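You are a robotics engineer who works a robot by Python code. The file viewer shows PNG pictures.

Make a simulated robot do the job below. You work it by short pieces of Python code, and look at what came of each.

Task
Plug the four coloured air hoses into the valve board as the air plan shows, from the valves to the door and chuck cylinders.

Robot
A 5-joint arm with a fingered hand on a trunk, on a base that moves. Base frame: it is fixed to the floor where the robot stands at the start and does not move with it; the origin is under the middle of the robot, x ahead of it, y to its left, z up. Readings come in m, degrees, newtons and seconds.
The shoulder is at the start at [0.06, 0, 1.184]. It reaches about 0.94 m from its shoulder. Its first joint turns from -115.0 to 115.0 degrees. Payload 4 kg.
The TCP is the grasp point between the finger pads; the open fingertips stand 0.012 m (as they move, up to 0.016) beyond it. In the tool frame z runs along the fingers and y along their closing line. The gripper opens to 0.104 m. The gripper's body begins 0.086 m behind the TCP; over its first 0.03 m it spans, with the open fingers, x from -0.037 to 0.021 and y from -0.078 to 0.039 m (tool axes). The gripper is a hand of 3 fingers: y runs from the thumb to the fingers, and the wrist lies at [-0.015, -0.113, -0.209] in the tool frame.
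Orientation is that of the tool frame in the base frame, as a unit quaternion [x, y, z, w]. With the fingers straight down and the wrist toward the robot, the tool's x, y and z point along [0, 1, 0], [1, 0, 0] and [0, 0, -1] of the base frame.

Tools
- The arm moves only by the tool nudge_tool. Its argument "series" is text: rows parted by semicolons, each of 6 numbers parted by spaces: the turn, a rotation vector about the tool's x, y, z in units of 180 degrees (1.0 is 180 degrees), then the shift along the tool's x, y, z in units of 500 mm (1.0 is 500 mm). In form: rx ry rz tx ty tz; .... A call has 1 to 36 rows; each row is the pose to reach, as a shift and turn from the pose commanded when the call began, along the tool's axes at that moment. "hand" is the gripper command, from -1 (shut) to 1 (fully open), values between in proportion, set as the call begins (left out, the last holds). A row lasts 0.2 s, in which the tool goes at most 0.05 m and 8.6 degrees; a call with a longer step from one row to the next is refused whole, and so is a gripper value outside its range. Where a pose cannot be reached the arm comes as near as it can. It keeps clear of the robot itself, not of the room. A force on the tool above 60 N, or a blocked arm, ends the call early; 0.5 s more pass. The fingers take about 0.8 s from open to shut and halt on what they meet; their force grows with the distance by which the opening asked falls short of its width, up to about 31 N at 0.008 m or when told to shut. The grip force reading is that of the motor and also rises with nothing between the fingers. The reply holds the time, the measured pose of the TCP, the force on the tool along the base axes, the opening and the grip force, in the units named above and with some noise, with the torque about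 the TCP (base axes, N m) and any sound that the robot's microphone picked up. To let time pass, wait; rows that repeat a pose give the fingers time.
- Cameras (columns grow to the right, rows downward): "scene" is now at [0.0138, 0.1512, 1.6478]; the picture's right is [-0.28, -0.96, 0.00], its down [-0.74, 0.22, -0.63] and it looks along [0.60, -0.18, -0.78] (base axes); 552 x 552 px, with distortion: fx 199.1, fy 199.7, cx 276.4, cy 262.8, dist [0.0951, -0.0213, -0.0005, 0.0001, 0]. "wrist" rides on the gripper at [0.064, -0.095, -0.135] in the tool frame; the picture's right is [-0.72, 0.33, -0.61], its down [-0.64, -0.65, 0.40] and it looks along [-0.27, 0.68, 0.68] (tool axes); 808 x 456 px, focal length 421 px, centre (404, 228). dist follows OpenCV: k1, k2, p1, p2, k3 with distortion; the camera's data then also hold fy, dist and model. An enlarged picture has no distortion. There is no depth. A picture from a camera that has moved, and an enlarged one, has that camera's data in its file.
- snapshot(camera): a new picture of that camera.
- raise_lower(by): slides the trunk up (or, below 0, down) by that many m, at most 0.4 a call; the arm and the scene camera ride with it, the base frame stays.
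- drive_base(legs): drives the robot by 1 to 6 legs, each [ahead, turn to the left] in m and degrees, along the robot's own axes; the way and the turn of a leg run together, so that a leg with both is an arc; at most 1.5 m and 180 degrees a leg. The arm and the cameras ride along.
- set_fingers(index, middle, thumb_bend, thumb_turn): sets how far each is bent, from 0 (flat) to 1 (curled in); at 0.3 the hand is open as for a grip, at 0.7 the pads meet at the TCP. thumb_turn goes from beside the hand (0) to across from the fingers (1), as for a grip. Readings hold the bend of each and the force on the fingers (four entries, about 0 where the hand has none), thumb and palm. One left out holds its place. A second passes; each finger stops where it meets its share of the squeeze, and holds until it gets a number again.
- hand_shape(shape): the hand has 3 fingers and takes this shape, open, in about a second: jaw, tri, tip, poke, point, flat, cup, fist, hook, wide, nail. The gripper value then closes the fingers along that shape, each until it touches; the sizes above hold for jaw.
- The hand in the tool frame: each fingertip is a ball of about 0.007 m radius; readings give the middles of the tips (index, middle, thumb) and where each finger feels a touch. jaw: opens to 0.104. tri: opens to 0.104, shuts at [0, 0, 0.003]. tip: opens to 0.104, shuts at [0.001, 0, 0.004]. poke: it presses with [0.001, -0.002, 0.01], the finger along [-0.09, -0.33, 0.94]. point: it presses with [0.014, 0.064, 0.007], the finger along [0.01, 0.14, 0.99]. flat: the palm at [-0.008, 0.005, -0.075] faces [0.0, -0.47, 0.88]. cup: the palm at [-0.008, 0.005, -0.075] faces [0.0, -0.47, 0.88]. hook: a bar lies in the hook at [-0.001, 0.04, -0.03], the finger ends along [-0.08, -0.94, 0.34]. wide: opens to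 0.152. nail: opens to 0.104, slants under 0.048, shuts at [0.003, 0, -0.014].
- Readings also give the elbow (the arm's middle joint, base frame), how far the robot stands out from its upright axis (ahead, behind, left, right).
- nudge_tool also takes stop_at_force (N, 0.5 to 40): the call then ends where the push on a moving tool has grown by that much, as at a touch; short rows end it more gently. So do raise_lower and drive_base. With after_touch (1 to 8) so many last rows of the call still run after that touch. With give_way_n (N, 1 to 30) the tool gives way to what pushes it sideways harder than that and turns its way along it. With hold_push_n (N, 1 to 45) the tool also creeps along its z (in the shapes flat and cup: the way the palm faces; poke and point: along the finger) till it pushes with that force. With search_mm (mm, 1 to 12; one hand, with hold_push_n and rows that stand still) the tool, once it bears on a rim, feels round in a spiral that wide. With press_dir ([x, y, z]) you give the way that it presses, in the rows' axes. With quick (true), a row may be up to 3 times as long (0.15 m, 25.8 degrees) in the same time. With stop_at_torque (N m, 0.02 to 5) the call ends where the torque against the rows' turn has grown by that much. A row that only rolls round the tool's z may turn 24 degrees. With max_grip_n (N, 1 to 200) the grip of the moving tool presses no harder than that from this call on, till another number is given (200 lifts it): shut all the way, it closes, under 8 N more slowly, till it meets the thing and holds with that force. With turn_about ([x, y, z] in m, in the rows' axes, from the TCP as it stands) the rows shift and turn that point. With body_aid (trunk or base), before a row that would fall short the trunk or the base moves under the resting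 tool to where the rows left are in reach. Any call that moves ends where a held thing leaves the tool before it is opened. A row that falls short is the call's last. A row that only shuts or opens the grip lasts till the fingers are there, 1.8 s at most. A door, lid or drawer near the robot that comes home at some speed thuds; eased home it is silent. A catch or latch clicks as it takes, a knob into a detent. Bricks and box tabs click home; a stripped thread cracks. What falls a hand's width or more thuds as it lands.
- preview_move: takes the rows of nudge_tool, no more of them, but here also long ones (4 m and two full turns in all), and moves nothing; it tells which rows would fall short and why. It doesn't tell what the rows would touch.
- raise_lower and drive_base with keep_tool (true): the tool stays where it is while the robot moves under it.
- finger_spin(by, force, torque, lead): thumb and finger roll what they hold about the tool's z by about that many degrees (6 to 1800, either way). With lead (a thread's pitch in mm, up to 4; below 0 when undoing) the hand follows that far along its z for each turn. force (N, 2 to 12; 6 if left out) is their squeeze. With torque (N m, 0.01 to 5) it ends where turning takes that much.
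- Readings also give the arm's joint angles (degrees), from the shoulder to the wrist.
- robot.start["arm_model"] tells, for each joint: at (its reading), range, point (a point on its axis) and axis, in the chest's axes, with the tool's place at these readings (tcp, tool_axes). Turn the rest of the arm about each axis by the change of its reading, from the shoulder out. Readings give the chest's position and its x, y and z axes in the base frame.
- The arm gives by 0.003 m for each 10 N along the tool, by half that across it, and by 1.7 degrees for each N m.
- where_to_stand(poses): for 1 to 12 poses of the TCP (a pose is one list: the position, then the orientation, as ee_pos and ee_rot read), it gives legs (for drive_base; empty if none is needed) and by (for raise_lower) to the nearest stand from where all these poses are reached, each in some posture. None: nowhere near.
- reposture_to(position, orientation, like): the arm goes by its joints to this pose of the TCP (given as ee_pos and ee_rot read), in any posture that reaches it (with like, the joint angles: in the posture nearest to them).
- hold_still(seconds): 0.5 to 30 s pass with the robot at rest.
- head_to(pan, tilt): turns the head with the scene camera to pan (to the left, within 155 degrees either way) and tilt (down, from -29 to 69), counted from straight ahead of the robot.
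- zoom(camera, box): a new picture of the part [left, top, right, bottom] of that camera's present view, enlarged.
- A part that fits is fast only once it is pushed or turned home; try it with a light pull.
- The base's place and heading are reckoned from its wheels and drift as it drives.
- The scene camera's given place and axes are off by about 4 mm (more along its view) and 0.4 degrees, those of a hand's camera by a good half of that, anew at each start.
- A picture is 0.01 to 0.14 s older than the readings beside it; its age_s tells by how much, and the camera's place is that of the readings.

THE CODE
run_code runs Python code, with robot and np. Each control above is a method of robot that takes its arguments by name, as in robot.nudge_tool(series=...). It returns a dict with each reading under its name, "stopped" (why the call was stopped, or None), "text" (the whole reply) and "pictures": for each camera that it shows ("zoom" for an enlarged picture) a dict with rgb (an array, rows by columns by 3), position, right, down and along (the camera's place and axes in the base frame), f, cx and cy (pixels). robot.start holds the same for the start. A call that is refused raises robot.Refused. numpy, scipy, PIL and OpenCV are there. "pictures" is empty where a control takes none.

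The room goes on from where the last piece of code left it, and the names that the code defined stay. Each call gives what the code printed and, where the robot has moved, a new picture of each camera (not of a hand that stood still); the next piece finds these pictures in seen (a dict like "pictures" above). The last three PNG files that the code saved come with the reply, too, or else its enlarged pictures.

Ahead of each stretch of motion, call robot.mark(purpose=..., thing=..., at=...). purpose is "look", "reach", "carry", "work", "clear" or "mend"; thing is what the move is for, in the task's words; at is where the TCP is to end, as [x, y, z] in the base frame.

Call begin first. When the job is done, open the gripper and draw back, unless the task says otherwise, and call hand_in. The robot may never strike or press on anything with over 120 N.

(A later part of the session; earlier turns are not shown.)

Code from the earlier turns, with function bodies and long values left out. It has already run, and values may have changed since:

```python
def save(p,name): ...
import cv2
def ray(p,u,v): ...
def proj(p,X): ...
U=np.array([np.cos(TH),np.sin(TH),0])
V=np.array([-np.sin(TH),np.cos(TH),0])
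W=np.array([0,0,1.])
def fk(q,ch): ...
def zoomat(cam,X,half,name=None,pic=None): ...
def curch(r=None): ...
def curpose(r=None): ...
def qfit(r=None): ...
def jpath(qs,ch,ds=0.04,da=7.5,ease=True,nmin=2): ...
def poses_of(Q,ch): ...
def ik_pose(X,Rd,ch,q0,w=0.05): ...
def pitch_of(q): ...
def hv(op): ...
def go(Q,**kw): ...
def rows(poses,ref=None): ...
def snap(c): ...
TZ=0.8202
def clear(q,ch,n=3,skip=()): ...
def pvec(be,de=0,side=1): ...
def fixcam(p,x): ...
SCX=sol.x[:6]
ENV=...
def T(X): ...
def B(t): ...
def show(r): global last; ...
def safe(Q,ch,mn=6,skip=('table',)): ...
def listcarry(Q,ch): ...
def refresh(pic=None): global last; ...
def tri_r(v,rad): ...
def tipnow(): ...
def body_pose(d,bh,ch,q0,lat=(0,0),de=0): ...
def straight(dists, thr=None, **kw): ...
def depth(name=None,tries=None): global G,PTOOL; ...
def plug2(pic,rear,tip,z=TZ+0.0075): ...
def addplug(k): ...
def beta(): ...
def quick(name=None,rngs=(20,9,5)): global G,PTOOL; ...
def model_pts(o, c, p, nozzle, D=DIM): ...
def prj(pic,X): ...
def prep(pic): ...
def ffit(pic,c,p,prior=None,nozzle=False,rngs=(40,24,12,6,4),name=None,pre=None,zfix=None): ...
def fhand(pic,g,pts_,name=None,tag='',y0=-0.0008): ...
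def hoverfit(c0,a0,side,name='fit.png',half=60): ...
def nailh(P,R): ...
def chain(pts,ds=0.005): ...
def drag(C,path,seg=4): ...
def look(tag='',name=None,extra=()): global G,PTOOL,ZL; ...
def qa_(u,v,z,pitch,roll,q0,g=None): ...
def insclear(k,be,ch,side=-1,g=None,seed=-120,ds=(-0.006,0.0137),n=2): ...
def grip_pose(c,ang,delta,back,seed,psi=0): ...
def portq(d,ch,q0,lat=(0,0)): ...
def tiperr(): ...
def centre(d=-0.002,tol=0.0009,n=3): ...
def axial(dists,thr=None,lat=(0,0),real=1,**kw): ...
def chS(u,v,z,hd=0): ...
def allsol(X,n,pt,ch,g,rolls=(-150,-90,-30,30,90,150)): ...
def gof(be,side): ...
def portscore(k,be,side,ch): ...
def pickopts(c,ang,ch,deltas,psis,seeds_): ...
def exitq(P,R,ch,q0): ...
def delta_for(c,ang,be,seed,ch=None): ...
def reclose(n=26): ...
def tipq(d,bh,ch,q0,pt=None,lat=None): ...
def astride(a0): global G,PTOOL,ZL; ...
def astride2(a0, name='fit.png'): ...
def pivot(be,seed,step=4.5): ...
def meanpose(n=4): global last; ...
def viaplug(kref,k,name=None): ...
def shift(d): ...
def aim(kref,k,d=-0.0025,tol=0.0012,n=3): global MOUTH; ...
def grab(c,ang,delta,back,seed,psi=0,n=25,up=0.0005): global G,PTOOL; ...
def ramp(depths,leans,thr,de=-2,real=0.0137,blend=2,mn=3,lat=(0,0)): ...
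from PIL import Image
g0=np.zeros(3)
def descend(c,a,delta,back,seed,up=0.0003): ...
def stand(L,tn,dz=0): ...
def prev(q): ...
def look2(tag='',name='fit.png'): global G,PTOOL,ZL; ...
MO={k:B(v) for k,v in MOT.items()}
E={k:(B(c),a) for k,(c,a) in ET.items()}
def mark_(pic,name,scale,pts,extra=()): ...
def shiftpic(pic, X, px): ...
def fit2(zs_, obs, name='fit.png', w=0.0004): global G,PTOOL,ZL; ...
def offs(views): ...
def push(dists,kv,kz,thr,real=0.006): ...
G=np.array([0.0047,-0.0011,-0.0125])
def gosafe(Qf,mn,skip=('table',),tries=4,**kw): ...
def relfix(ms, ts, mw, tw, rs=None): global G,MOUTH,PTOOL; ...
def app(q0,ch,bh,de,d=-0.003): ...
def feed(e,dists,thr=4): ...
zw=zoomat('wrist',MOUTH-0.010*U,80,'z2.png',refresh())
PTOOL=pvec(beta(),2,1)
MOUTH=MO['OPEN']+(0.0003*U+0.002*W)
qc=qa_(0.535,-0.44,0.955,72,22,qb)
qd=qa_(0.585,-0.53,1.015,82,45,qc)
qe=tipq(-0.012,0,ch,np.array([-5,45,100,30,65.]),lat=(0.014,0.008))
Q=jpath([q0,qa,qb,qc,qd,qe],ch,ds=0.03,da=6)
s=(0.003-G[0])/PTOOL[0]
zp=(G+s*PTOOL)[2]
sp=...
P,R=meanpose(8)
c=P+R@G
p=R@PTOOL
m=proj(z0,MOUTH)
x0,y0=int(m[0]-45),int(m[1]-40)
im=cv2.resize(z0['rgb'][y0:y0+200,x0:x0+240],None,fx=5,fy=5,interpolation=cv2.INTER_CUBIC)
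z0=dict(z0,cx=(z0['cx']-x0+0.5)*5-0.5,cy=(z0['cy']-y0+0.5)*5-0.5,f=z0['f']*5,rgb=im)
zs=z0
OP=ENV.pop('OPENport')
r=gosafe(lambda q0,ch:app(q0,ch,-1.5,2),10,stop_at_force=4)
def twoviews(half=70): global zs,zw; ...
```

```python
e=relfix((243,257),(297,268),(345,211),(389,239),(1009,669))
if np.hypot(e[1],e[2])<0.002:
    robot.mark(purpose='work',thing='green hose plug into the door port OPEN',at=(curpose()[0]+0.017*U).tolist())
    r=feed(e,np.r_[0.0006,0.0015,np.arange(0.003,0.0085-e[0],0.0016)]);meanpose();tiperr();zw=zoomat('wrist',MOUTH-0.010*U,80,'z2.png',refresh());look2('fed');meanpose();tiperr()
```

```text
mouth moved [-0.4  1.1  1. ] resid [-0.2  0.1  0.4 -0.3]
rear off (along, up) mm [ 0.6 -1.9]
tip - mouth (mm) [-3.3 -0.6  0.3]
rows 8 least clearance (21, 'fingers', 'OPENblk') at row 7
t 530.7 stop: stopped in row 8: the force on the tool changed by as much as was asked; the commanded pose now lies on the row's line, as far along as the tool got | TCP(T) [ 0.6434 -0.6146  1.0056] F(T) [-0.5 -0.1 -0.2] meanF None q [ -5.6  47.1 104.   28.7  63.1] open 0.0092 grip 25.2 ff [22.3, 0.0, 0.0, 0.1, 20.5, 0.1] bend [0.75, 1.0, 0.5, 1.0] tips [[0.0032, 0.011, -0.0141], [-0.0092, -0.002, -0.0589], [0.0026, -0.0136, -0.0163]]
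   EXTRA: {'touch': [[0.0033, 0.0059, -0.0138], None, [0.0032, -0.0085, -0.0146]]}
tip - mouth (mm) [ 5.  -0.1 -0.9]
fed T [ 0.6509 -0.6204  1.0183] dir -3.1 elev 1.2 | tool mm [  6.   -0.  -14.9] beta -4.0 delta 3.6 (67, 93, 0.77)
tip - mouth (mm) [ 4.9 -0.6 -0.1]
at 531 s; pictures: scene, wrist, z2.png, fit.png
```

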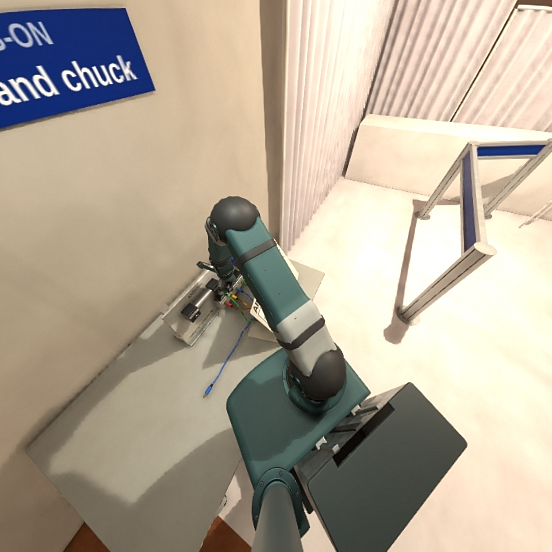

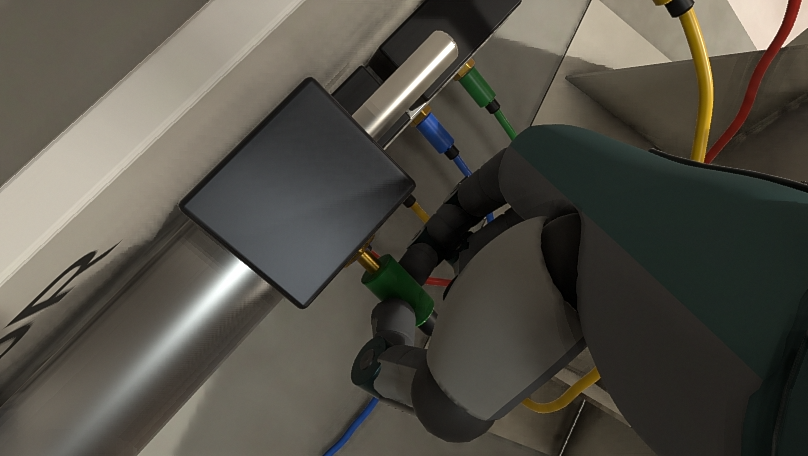

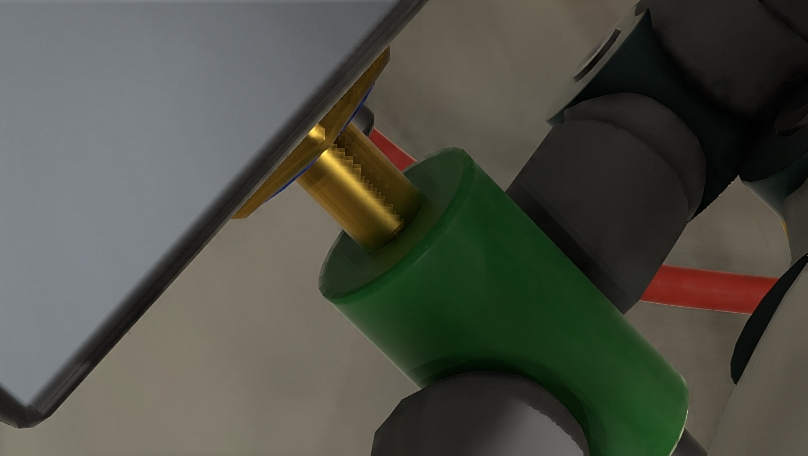

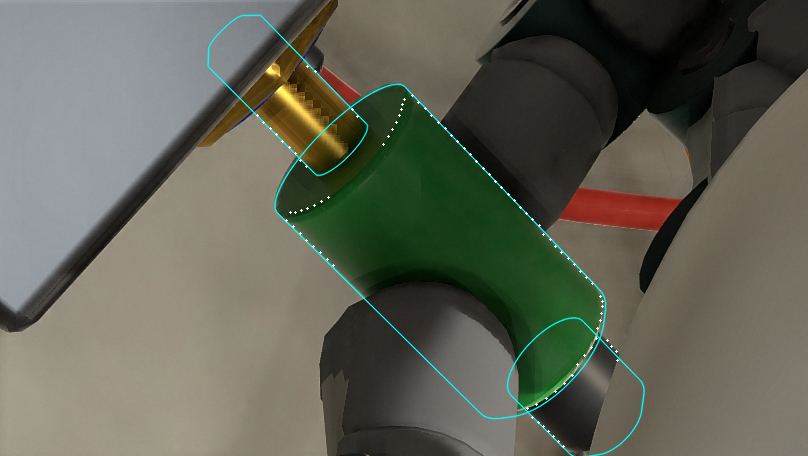

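```python
r=push(np.arange(0.002,0.0181,0.002),-0.02,0.0,20,real=0.012)
zw=zoomat('wrist',MOUTH-0.010*U,80,'z2.png',refresh());zs=fixcam(zoomat('scene',MOUTH-0.014*U,9,None,sp),SCX);mark_(zs,'z1.png',2,[])
```

```text
rows 6 least clearance (13, 'fingers', 'OPENblk') at row 5
t 532.7 stop: None | TCP(T) [ 0.6561 -0.6147  1.0066] F(T) [-15.7  -2.4  -0.2] meanF None q [ -6.2  48.5 100.7  31.2  63.6] open 0.0092 grip 25.5 ff [21.2, 0.1, 0.1, 0.0, 19.9, 0.0] bend [0.75, 1.0, 0.5, 1.0] tips [[0.0032, 0.011, -0.0141], [-0.0092, -0.002, -0.0589], [0.001, -0.013, -0.0164]]
   EXTRA: {'touch': [[0.0025, 0.0069, -0.0139], None, [0.0005, -0.0085, -0.0146]], 'heard': 'snap'}
at 533 s; pictures: scene, wrist, z2.png, z1.png
```

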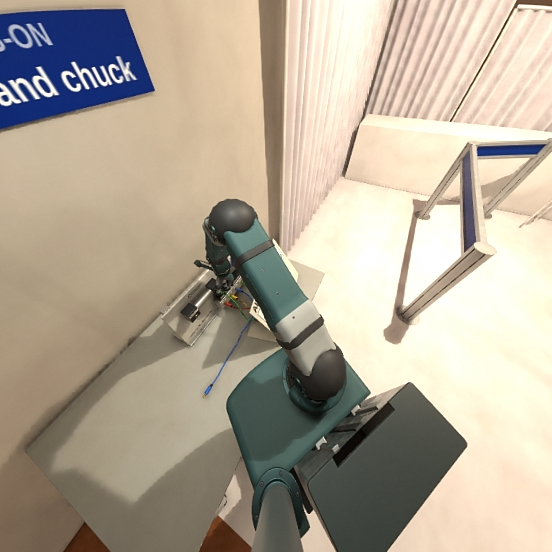

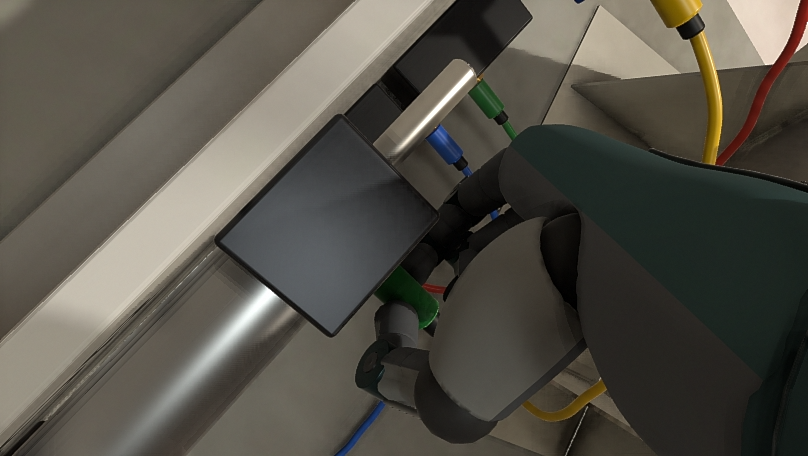

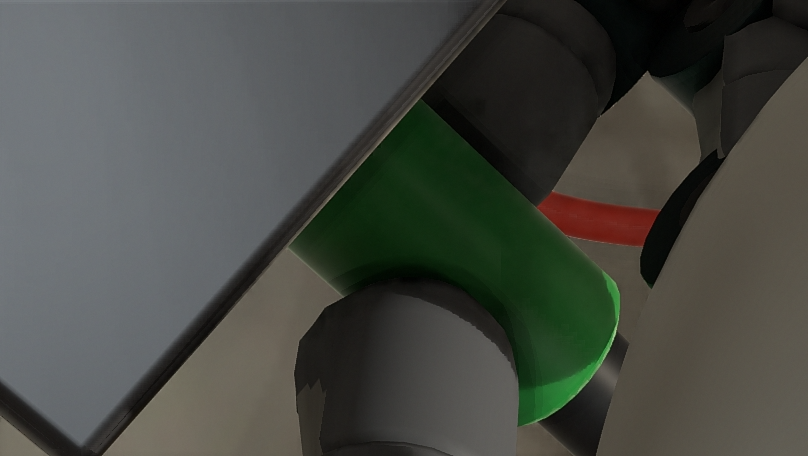

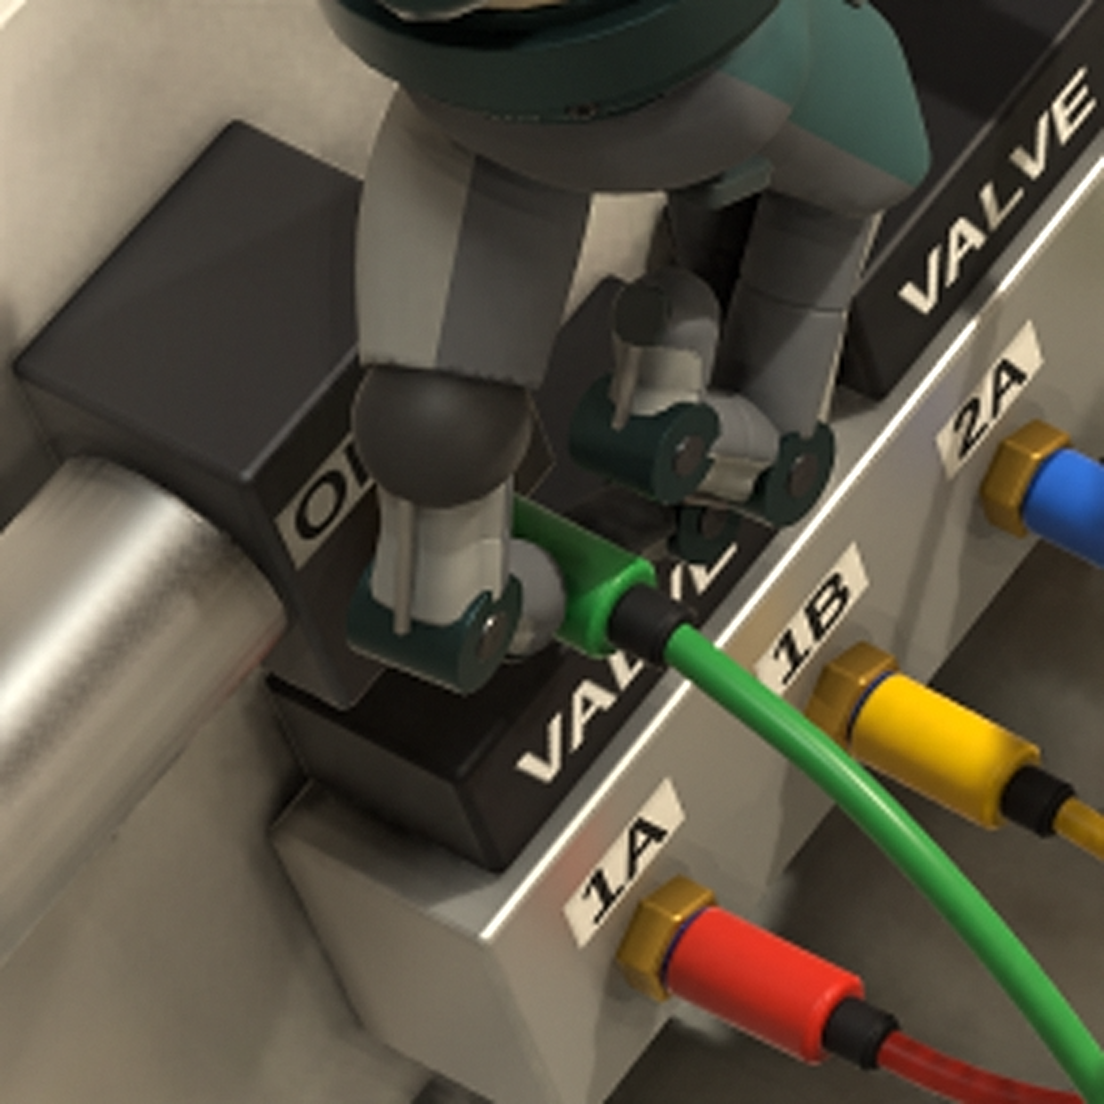

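```python
robot.mark(purpose='work',thing='light pull on the green plug in OPEN',at=(curpose()[0]-0.004*U).tolist())
r=push([-0.005,-0.009,-0.0122,-0.0122,-0.0122],0.03,0.0,None,real=-1)
sp=fixcam(snap('scene'),SCX);zv=fixcam(zoomat('scene',B([0.54,-0.46,0.86]),52,None,sp),SCX);Image.fromarray(zv['rgb']).resize((1104,1104),Image.LANCZOS).save('z.png')
```

```text
t 533.8 stop: None | TCP(T) [ 0.6528 -0.6139  1.0063] F(T) [3.8 0.9 0.3] meanF [ 4.14  0.91 -0.38] q [ -5.8  47.8 102.   30.1  62.9] open 0.009 grip 25.2 ff [22.1, 0.1, 0.0, 0.0, 21.4, 0.0] bend [0.75, 1.0, 0.5, 1.0] tips [[0.003, 0.0102, -0.0155], [-0.0092, -0.002, -0.0589], [0.0034, -0.013, -0.015]]
   EXTRA: {'touch': [[0.0029, 0.006, -0.0141], None, [0.0036, -0.0077, -0.0148]]}
at 534 s; pictures: scene, wrist, z.png
```

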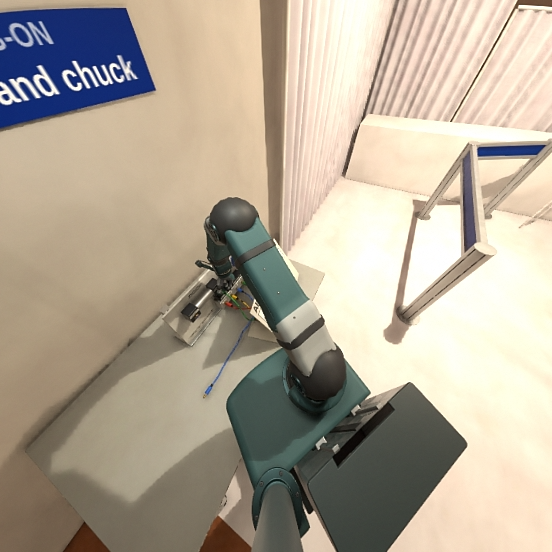

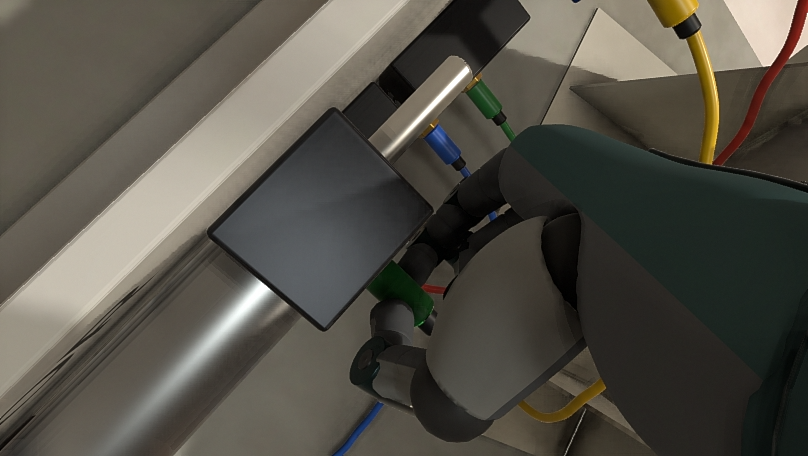

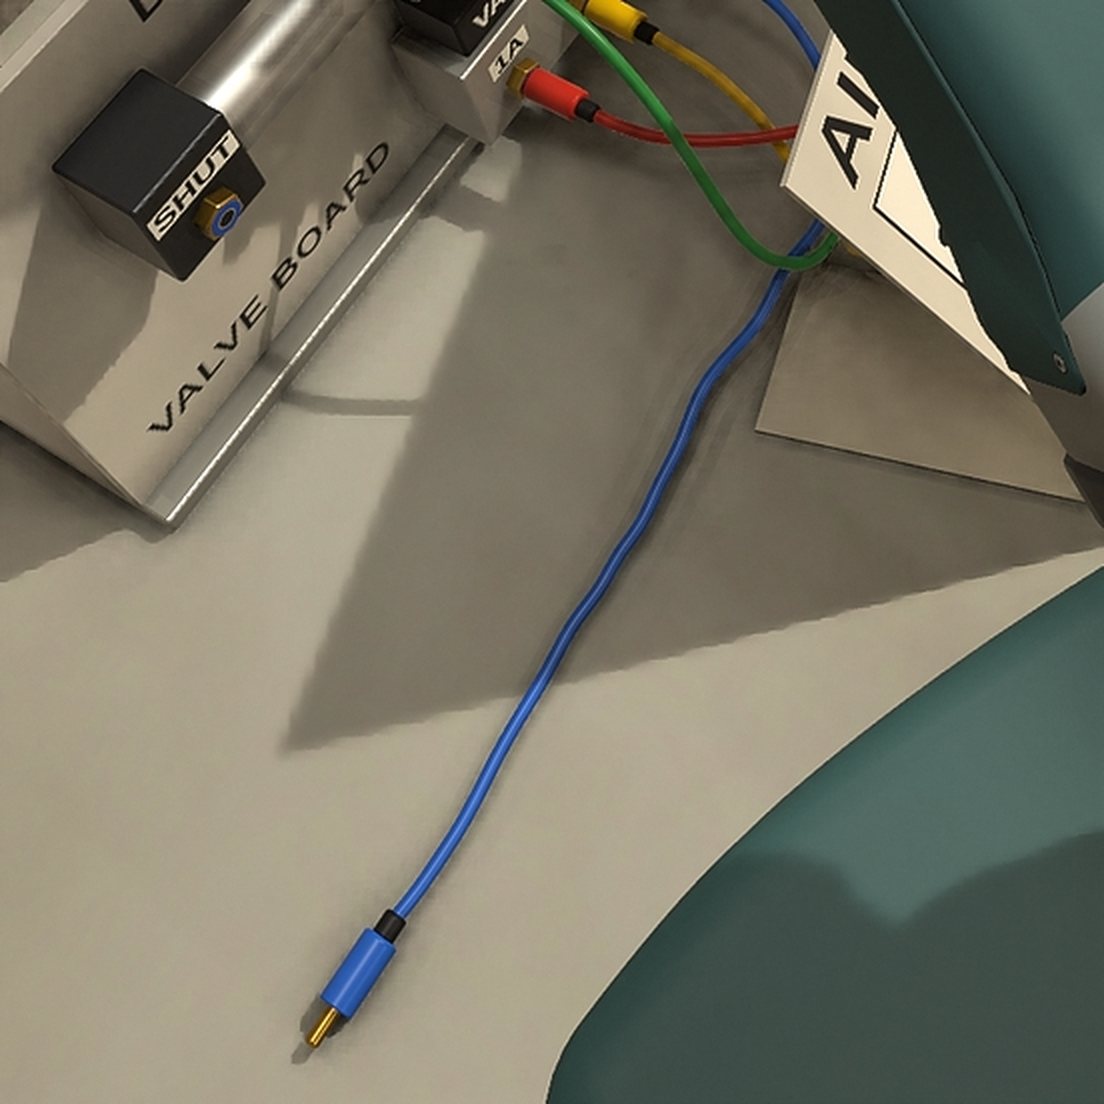

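```python
ENV['OPENport']=OP;addplug('OPEN');ENV['greenhose']=(np.array([0.52,-0.635,0.85]),np.array([0.64,-0.585,1.022]))
c,a_,L=plug2(zv,(396/2,915/2),(312/2,1044/2));E['blue']=(c,a_);print(T(c).round(3),round(a_),round(L,4))
P,R=meanpose(8);ch=curch();q0=qfit()
qp,Pg,Rp=grip_pose(c,a_,5,0.003,10);qh=ik_pose(Pg+[0,0,0.028],Rp,ch,qp)
qr=ik_pose(P+0.002*U,R,ch,q0);q1=ik_pose(P+0.001*U+0.012*W,R,ch,q0);q2=ik_pose(P+0.034*W+0.003*V-0.003*U,R,ch,q1)
q3=qa_(0.615,-0.535,1.035,80,52,q2,g=g0);q4=qa_(0.565,-0.42,0.945,65,32,q3,g=g0);q5=qa_(0.535,-0.35,0.875,56,22,q4,g=g0)
f=lambda q0,ch:jpath([q0,q3,q4,q5,qh],ch,ds=0.04,da=7)
for q in f(q2,ch): print(q.round(0),T(fk(q,ch)[0]).round(3),clear(q,ch,2))
if safe(f(q2,ch),ch,10):
    robot.mark(purpose='clear',thing='let go of the green plug in OPEN',at=fk(q2,ch)[0].tolist())
    r=go(np.array([qr,q1,q2]),hand=hv(0.022))
    robot.mark(purpose='reach',thing='free end of the blue hose',at=Pg.tolist())
    r=gosafe(f,10)
    if r: cb_,ab_=hoverfit(*E['blue'],1)
```

```text
[ 0.525 -0.309  0.828] 89 0.0486
nail q [-48.8  79.4 124.1 -61.9  17.9] err 0.0000 beta 11.0 side 1.0 wrist [ 0.417 -0.375  1.016] [(155, 'forearm', 'plan'), (155, 'palm', 'foot'), (158, 'fingers', 'foot')]
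[ -7.  41. 107.  30.  62.] [ 0.645 -0.599  1.043] [(9, 'fingers', 'plugOPEN'), (16, 'fingers', 'greenhose')]
[ -9.  39. 112.  25.  59.] [ 0.635 -0.58   1.044] [(10, 'fingers', 'plugOPEN'), (15, 'fingers', 'greenhose')]
[-11.  37. 118.  19.  56.] [ 0.622 -0.557  1.042] [(13, 'fingers', 'greenhose'), (19, 'fingers', 'plugOPEN')]
[-14.  36. 122.  12.  52.] [ 0.615 -0.536  1.035] [(15, 'fingers', 'greenhose'), (29, 'fingers', 'plugOPEN')]
[-16.  36. 125.   5.  49.] [ 0.61  -0.516  1.024] [(20, 'fingers', 'greenhose'), (35, 'palm', 'greenhose')]
[-19.  38. 129.  -2.  45.] [ 0.6   -0.495  1.009] [(31, 'palm', 'greenhose'), (38, 'fingers', 'greenhose')]
[-21.  40. 131.  -9.  42.] [ 0.587 -0.475  0.99 ] [(42, 'palm', 'greenhose'), (46, 'palm', 'SHUTport')]
[-24.  43. 134. -16.  38.] [ 0.575 -0.455  0.973] [(48, 'palm', 'SHUTport'), (52, 'fingers', 'SHUTport')]
[-27.  46. 135. -23.  35.] [ 0.567 -0.436  0.957] [(55, 'palm', 'SHUTport'), (60, 'fingers', 'SHUTport')]
[-30.  49. 136. -30.  32.] [ 0.565 -0.419  0.944] [(63, 'palm', 'SHUTport'), (67, 'fingers', 'SHUTport')]
[-33.  53. 135. -37.  29.] [ 0.563 -0.4    0.928] [(79, 'palm', 'SHUTblk'), (79, 'palm', 'SHUTport')]
[-37.  59. 135. -44.  26.] [ 0.554 -0.379  0.907] [(92, 'fingers', 'table'), (99, 'palm', 'SHUTblk')]
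[-40.  64. 134. -51.  23.] [ 0.541 -0.359  0.884] [(70, 'fingers', 'table'), (113, 'palm', 'table')]
[-44.  69. 132. -56.  21.] [ 0.53  -0.338  0.865] [(51, 'fingers', 'table'), (95, 'palm', 'table')]
[-47.  72. 130. -60.  19.] [ 0.527 -0.321  0.851] [(38, 'fingers', 'table'), (83, 'palm', 'table')]
[-49.  74. 129. -61.  18.] [ 0.526 -0.312  0.844] [(31, 'fingers', 'table'), (76, 'palm', 'table')]
rows 16 least clearance (9, 'fingers', 'plugOPEN') at row 0
at 534 s; pictures: none, as the robot has not moved
```

```python
q2=ik_pose(P+0.040*W+0.003*V-0.003*U,R,ch,q1);q3=qa_(0.613,-0.53,1.043,80,52,q2,g=g0)
f=lambda q0,ch:jpath([q0,q3,q4,q5,qh],ch,ds=0.04,da=7)
if safe(f(q2,ch),ch,12):
    robot.mark(purpose='clear',thing='let go of the green plug in OPEN',at=fk(q2,ch)[0].tolist())
    r=go(np.array([qr,q1,q2]),hand=hv(0.022))
    robot.mark(purpose='reach',thing='free end of the blue hose',at=Pg.tolist())
    r=gosafe(f,10)
    if r: cb_,ab_=hoverfit(*E['blue'],1)
```

```text
rows 16 least clearance (15, 'fingers', 'plugOPEN') at row 0
t 534.9 stop: None | TCP(T) [ 0.6469 -0.613   1.0482] F(T) [-0.2 -0.   0. ] meanF None q [ -5.8  41.9 104.7  33.3  63. ] open 0.0237 grip 0.1 ff [0.0, 0.0, 0.0, 0.0, 0.0, 0.0] bend [0.72, 0.95, 0.5, 1.0] tips [[0.0027, 0.0189, -0.0131], [-0.0095, -0.004, -0.0494], [0.0023, -0.0185, -0.0149]]
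rows 16 least clearance (16, 'fingers', 'plugOPEN') at row 0
t 538.6 stop: None | TCP(T) [ 0.5251 -0.3129  0.8451] F(T) [ 0.   0.9 -0.2] meanF None q [-48.8  73.8 129.1 -61.4  18.2] open 0.022 grip 0.1 ff [0.0, 0.1, 0.0, 0.1, 0.1, 0.1] bend [0.72, 0.93, 0.5, 1.0] tips [[0.002, 0.0183, -0.0125], [-0.009, -0.0041, -0.0483], [0.0023, -0.0185, -0.0149]]
plug [ 0.5271 -0.3072  0.8275] dir 88.4 (90, 97, 0.45)
at 539 s; pictures: scene, wrist, fit.png
```

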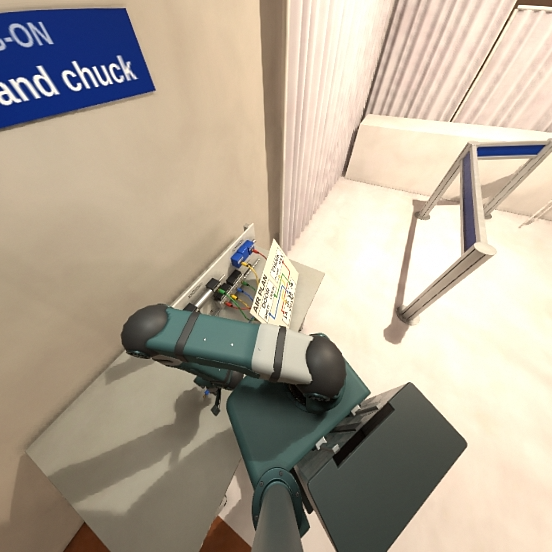

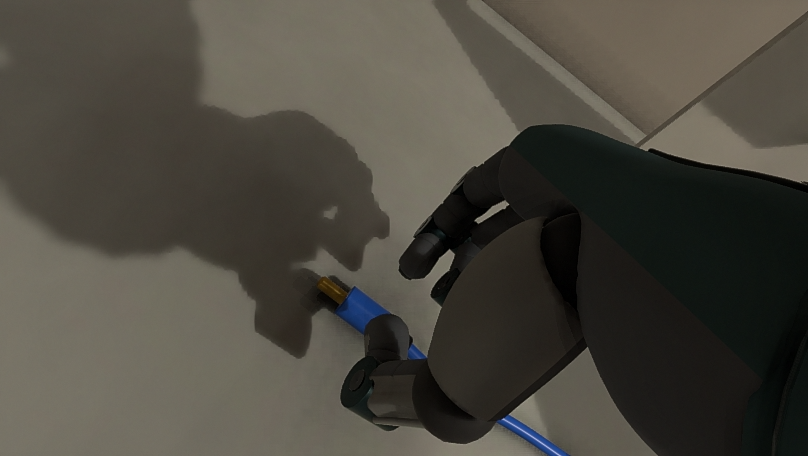

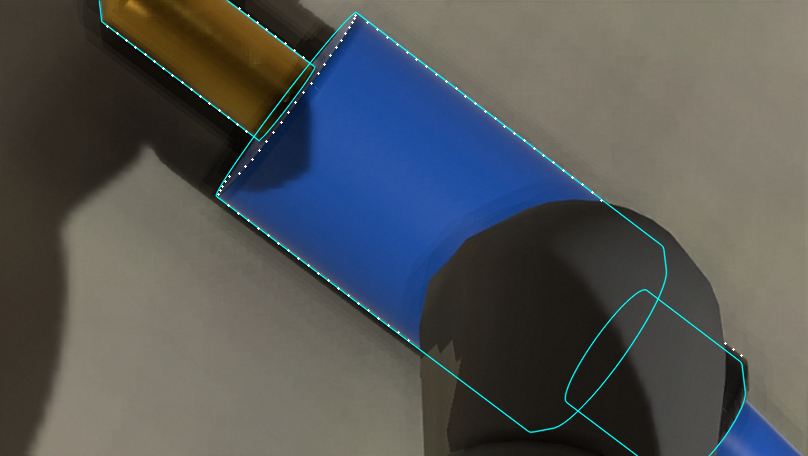

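```python
r=descend(cb_,ab_,5,0.003,10,up=0.0002)
```

```text
nail q [-49.1  79.5 123.7 -61.8  19.3] err 0.0000 beta 11.9 side 1.0 wrist [ 0.418 -0.374  1.015] [(153, 'palm', 'foot'), (155, 'forearm', 'plan'), (156, 'fingers', 'foot')]
rows 5 least clearance (154, 'palm', 'foot') at row 3
t 539.9 stop: None | TCP(T) [ 0.5298 -0.3104  0.8152] F(T) [ 0.2  1.1 -0.6] meanF None q [-48.8  79.2 123.9 -61.9  19. ] open 0.022 grip 0.0 ff [0.0, 0.1, 0.0, 0.1, 0.0, 0.1] bend [0.72, 0.93, 0.5, 1.0] tips [[0.002, 0.0183, -0.0125], [-0.009, -0.0041, -0.0483], [0.0023, -0.0185, -0.0149]]
pinch - axis [ 1.5  0.6 -0.2]
astride T [ 0.5279 -0.3082  0.8281] dir 88.4 elev 0.2 | tool mm [  4.1  -1.4 -12.6] beta 11.6 delta 5.0 (97, 122, 0.25)
pinch above axis (mm) -0.2
axis at the pads: y -1.5 z -12.8, s -1.1
at 540 s; pictures: scene, wrist, fit.png
```

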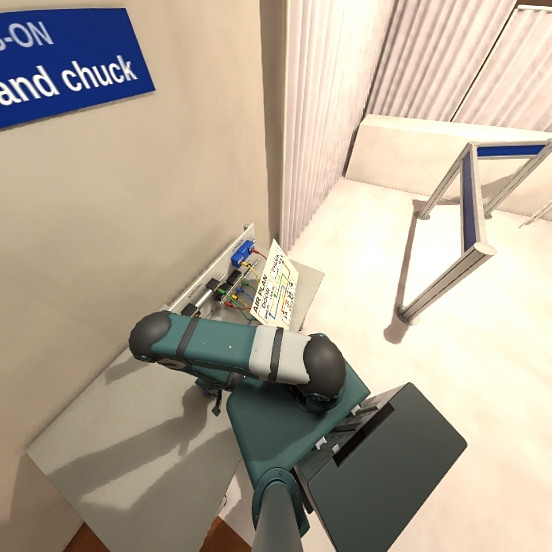

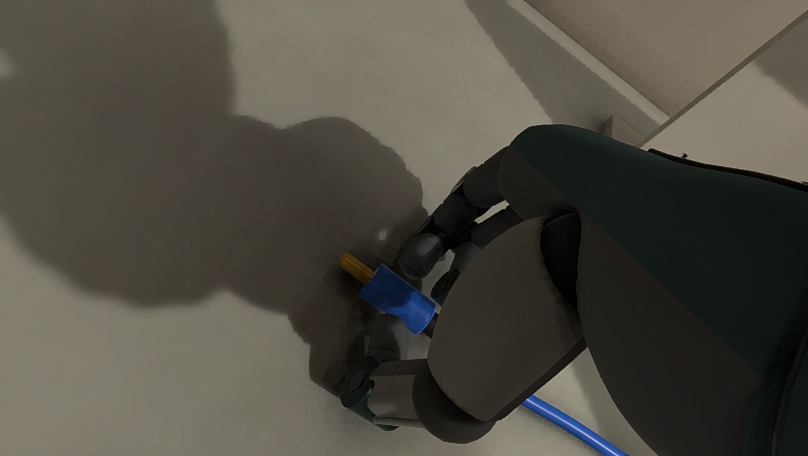

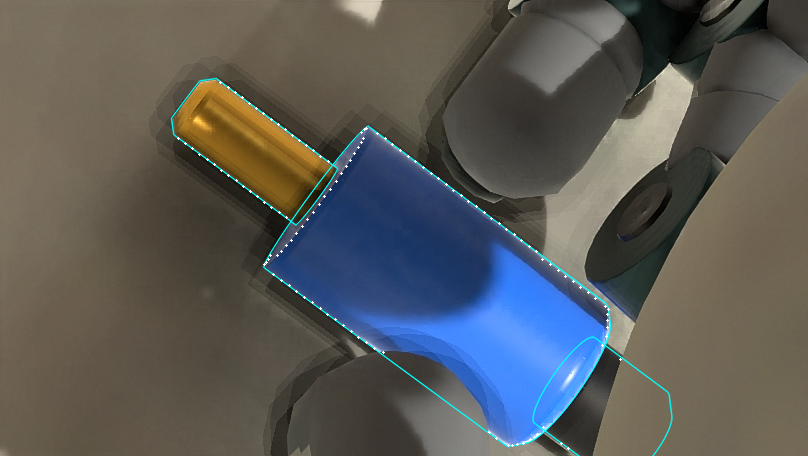

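```python
r=robot.nudge_tool(series='0 0 0 0 0 0; 0 0 0 0 0 0',hand=-1,max_grip_n=25);show(r);G[1]=-0.001;PTOOL=pvec(beta(),1,1);look2('gripped')
MOUTH=MO['SHUT']+(0.002*U+0.0015*V+0.001*W);LAT=(0,0);P,R=meanpose(8);ch=curch();q0=qfit();c0=T(P+R@G)
qa=qa_(c0[0]+0.001,c0[1]-0.003,TZ+0.025,pitch_of(q0)+1,q0[4],q0);qb=qa_(0.535,-0.335,0.877,57,24,qa)
qc=qa_(0.553,-0.395,0.95,68,42,qb);qd=qa_(0.592,-0.445,1.005,79,66,qc)
qe=tipq(-0.013,6,ch,np.array([-25,40,115,20,85.]),lat=(0.012,0.005))
Q=jpath([q0,qa,qb,qc,qd,qe],ch,ds=0.03,da=6);listcarry(Q,ch)
print(robot.preview_move(series=rows(poses_of(Q,ch)))['text'].split('\n')[0])
```

```text
t 541.5 stop: None | TCP(T) [ 0.5299 -0.3105  0.8153] F(T) [-0.8  0.1 -0.4] meanF [-0.21 -0.11  0.04] q [-48.8  79.1 123.9 -61.9  19. ] open 0.0081 grip 25.0 ff [21.6, 0.0, 0.0, 0.0, 20.7, 0.0] bend [0.75, 0.99, 0.5, 1.0] tips [[0.0034, 0.0104, -0.0139], [-0.0079, -0.0046, -0.0563], [0.0032, -0.0132, -0.0161]]
   EXTRA: {'touch': [[0.0044, 0.0058, -0.012], None, [0.0037, -0.0072, -0.0138]]}
gripped T [ 0.5287 -0.3077  0.8285] dir 93.4 elev 0.6 | tool mm [  4.6  -0.6 -12.8] beta 11.2 delta 0.1 (101, 123, 0.53)
[-49.  77. 126. -61.  19.] plug [ 0.529 -0.309  0.84 ] dir 93 el 1 tip u 0.528 [(14, 'fingers', 'table'), (59, 'palm', 'table')]
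[-47.  73. 128. -57.  20.] plug [ 0.531 -0.318  0.859] dir 91 el 1 tip u 0.531 [(32, 'fingers', 'table'), (76, 'palm', 'table')]
[-45.  69. 130. -53.  23.] plug [ 0.534 -0.332  0.873] dir 86 el 1 tip u 0.536 [(46, 'fingers', 'table'), (89, 'palm', 'table')]
[-43.  65. 132. -48.  27.] plug [ 0.539 -0.345  0.89 ] dir 81 el 2 tip u 0.544 [(62, 'fingers', 'table'), (103, 'palm', 'table')]
[-40.  61. 133. -44.  30.] plug [ 0.544 -0.357  0.906] dir 75 el 3 tip u 0.551 [(78, 'fingers', 'table'), (117, 'palm', 'table')]
[-38.  57. 135. -39.  33.] plug [ 0.547 -0.37   0.921] dir 70 el 4 tip u 0.557 [(92, 'fingers', 'table'), (108, 'palm', 'SHUTport')]
[-36.  54. 136. -35.  37.] plug [ 0.55  -0.381  0.935] dir 65 el 4 tip u 0.562 [(98, 'palm', 'SHUTblk'), (99, 'palm', 'SHUTport')]
[-34.  51. 136. -30.  41.] plug [ 0.552 -0.392  0.947] dir 59 el 4 tip u 0.566 [(88, 'palm', 'SHUTport'), (89, 'palm', 'SHUTblk')]
[-33.  49. 136. -25.  45.] plug [ 0.556 -0.401  0.957] dir 54 el 4 tip u 0.572 [(79, 'palm', 'SHUTport'), (83, 'palm', 'SHUTblk')]
[-31.  46. 135. -20.  49.] plug [ 0.563 -0.411  0.968] dir 48 el 4 tip u 0.581 [(69, 'palm', 'SHUTport'), (75, 'fingers', 'SHUTport')]
[-30.  44. 134. -15.  53.] plug [ 0.572 -0.421  0.98 ] dir 43 el 3 tip u 0.592 [(60, 'palm', 'SHUTport'), (66, 'fingers', 'SHUTport')]
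[-28.  42. 133. -10.  57.] plug [ 0.581 -0.43   0.991] dir 37 el 3 tip u 0.603 [(54, 'palm', 'SHUTport'), (59, 'fingers', 'SHUTport')]
[-27.  41. 131.  -5.  61.] plug [ 0.588 -0.438  1.   ] dir 32 el 2 tip u 0.611 [(50, 'palm', 'SHUTport'), (56, 'fingers', 'SHUTport')]
[-26.  40. 130.  -1.  66.] plug [ 0.592 -0.445  1.005] dir 26 el 1 tip u 0.617 [(50, 'palm', 'SHUTport'), (55, 'fingers', 'SHUTport')]
[-25.  40. 128.   3.  71.] plug [ 0.596 -0.451  1.008] dir 21 el -1 tip u 0.622 [(51, 'palm', 'SHUTport'), (56, 'fingers', 'SHUTport')]
[-25.  40. 126.   7.  76.] plug [ 0.605 -0.458  1.013] dir 15 el -2 tip u 0.632 [(50, 'palm', 'SHUTport'), (53, 'fingers', 'SHUTport')]
[-24.  39. 124.  11.  81.] plug [ 0.617 -0.464  1.018] dir 10 el -3 tip u 0.644 [(46, 'fingers', 'SHUTport'), (49, 'palm', 'SHUTblk')]
[-24.  39. 122.  14.  85.] plug [ 0.627 -0.468  1.023] dir 5 el -4 tip u 0.655 [(38, 'fingers', 'SHUTport'), (44, 'palm', 'SHUTblk')]
[-24.  39. 121.  15.  87.] plug [ 0.633 -0.471  1.026] dir 3 el -4 tip u 0.661 [(34, 'fingers', 'SHUTport'), (42, 'fingers', 'SHUTblk')]
every row is in reach
at 542 s; pictures: scene, wrist, fit.png
```

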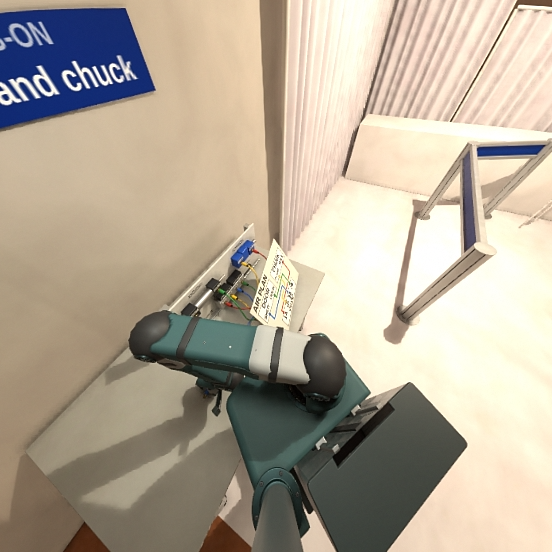

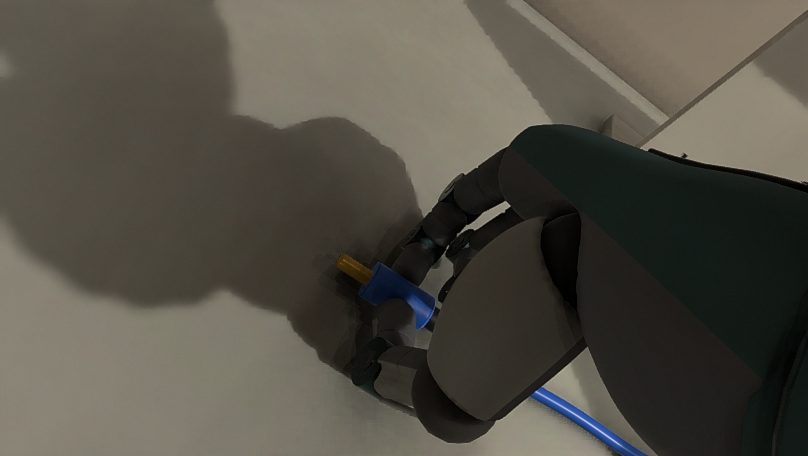

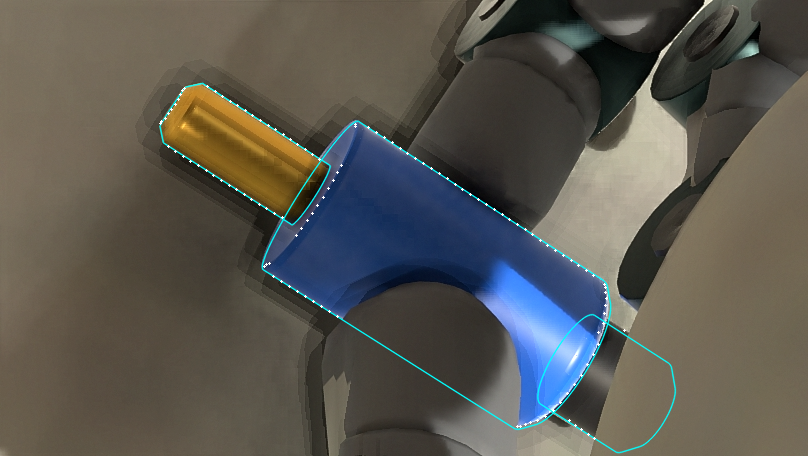

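```python
robot.mark(purpose='carry',thing='free end of the blue hose to the door port SHUT',at=(MOUTH-0.02*U).tolist())
r=go(Q[:3]);look2('lifted',None)
s=(0.003-G[0])/PTOOL[0];zp=(G+s*PTOOL)[2]
if r['grasp_force']>20 and zp<-0.011:
    r=gosafe(lambda q0,ch:jpath([q0,qc,qd,qe],ch,ds=0.03,da=6),14)
    if r:
        look2('near SHUT');sp=fixcam(snap('scene'),SCX);twoviews(110)
```

```text
t 542.7 stop: None | TCP(T) [ 0.5329 -0.3337  0.8592] F(T) [-0.1  1.1  0.3] meanF None q [-44.6  68.8 130.4 -52.6  23. ] open 0.0081 grip 25.1 ff [21.7, 0.1, 0.0, 0.1, 20.6, 0.0] bend [0.75, 1.0, 0.5, 1.0] tips [[0.0034, 0.0104, -0.0139], [-0.0076, -0.0022, -0.0588], [0.0032, -0.0132, -0.0161]]
   EXTRA: {'touch': [[0.0038, 0.0058, -0.0113], None, [0.0031, -0.008, -0.0141]]}
lifted T [ 0.5331 -0.3316  0.8739] dir 86.2 elev 2.4 | tool mm [  4.7  -0.5 -12.7] beta 10.0 delta -0.4 (103, 135, 0.49)
rows 17 least clearance (34, 'fingers', 'SHUTport') at row 16
t 546.5 stop: None | TCP(T) [ 0.6343 -0.4665  1.0109] F(T) [-0.1 -0.3 -0.6] meanF None q [-23.4  40.4 119.3  16.   86.4] open 0.0077 grip 25.0 ff [21.6, 0.0, 0.0, 0.0, 20.5, 0.0] bend [0.75, 1.0, 0.5, 1.0] tips [[0.0034, 0.0104, -0.0139], [-0.0081, -0.0016, -0.0596], [0.0032, -0.0132, -0.0161]]
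   EXTRA: {'touch': [[0.0046, 0.006, -0.0125], None, [0.003, -0.0084, -0.0141]]}
near SHUT T [ 0.6373 -0.4707  1.0211] dir 1.5 elev -4.1 | tool mm [  4.7  -0.1 -11.9] beta 9.7 delta 1.2 (102, 134, 0.8)
scene: mouth [230. 207.] tip [213. 469.] rear [985. 866.] | wrist: mouth [379. 142.] tip [383. 280.]
tip - mouth (mm) [-9.  11.2 -0. ]
at 547 s; pictures: scene, wrist, fit.png, z1.png, z2.png
```

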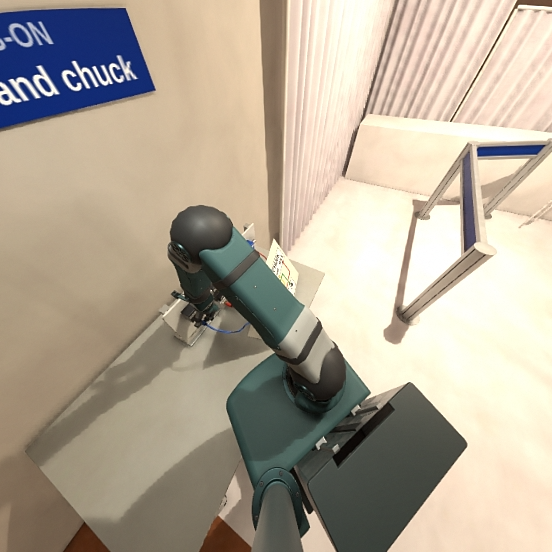

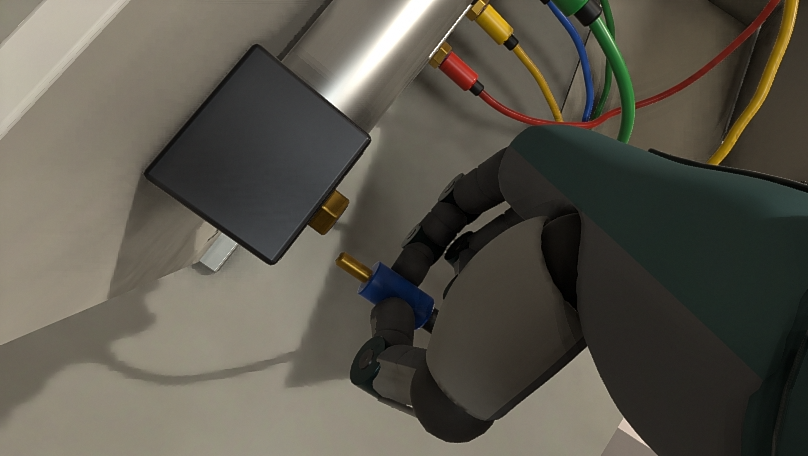

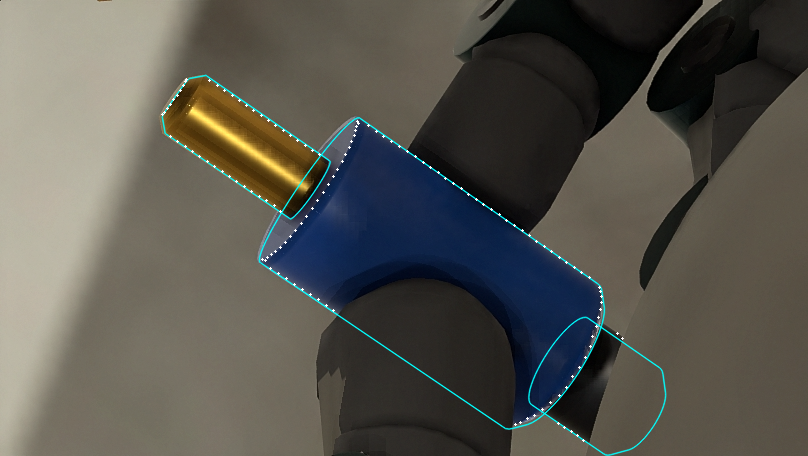

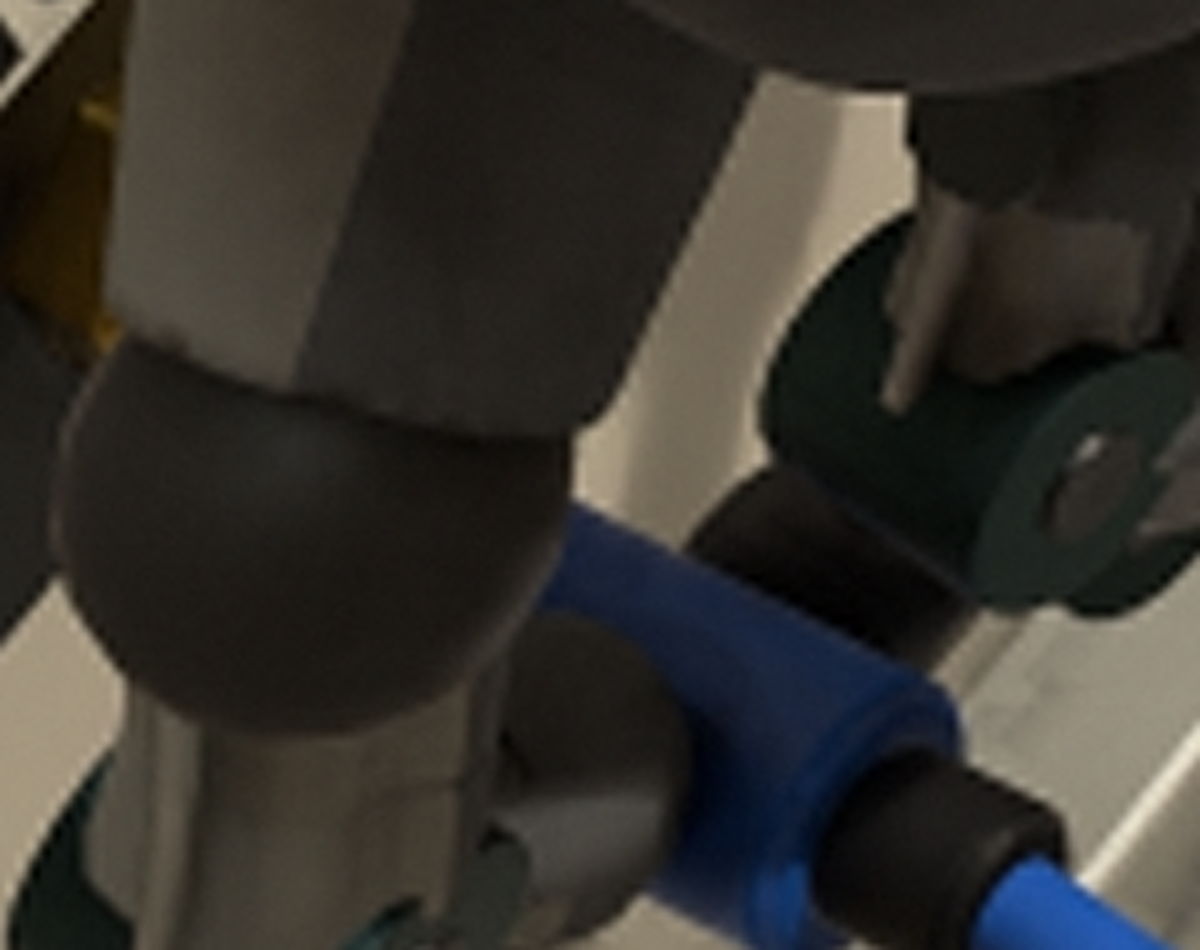

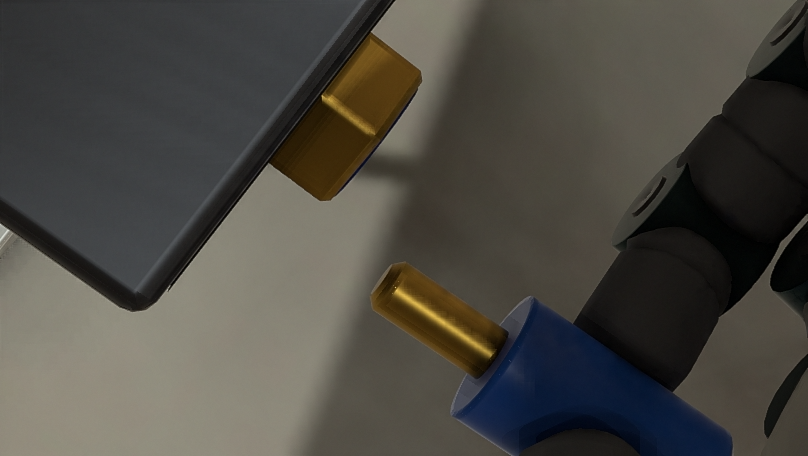

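```python
def warp(src,dst,X0,n):
    h,w=dst['rgb'].shape[:2];px=np.array([[0,0],[w,0],[w,h],[0,h]],np.float32);S=[]
    for a,b in px:
        o,d=ray(dst,a,b);S.append(proj(src,o+d*((X0-o)@n)/(d@n)))
    Hm=cv2.getPerspectiveTransform(np.array(S,np.float32),px);return cv2.warpPerspective(src['rgb'],Hm,(w,h),flags=cv2.INTER_CUBIC),Hm
ZOLD=zv
def hidden_mouth():
    z0=fixcam(zoomat('scene',MOUTH+0.005*U,9,None,sp),SCX);im,Hm=warp(ZOLD,z0,MOUTH,U)
    return z0,im,Hm
z0,im,Hm=hidden_mouth()
Image.fromarray(np.hstack([im,z0['rgb']])).resize((1656,828),Image.BICUBIC).save('z1.png');print(proj(z0,MOUTH)*1.5)
```

```text
[435.8529 425.8542]
at 547 s; pictures: z1.png
```

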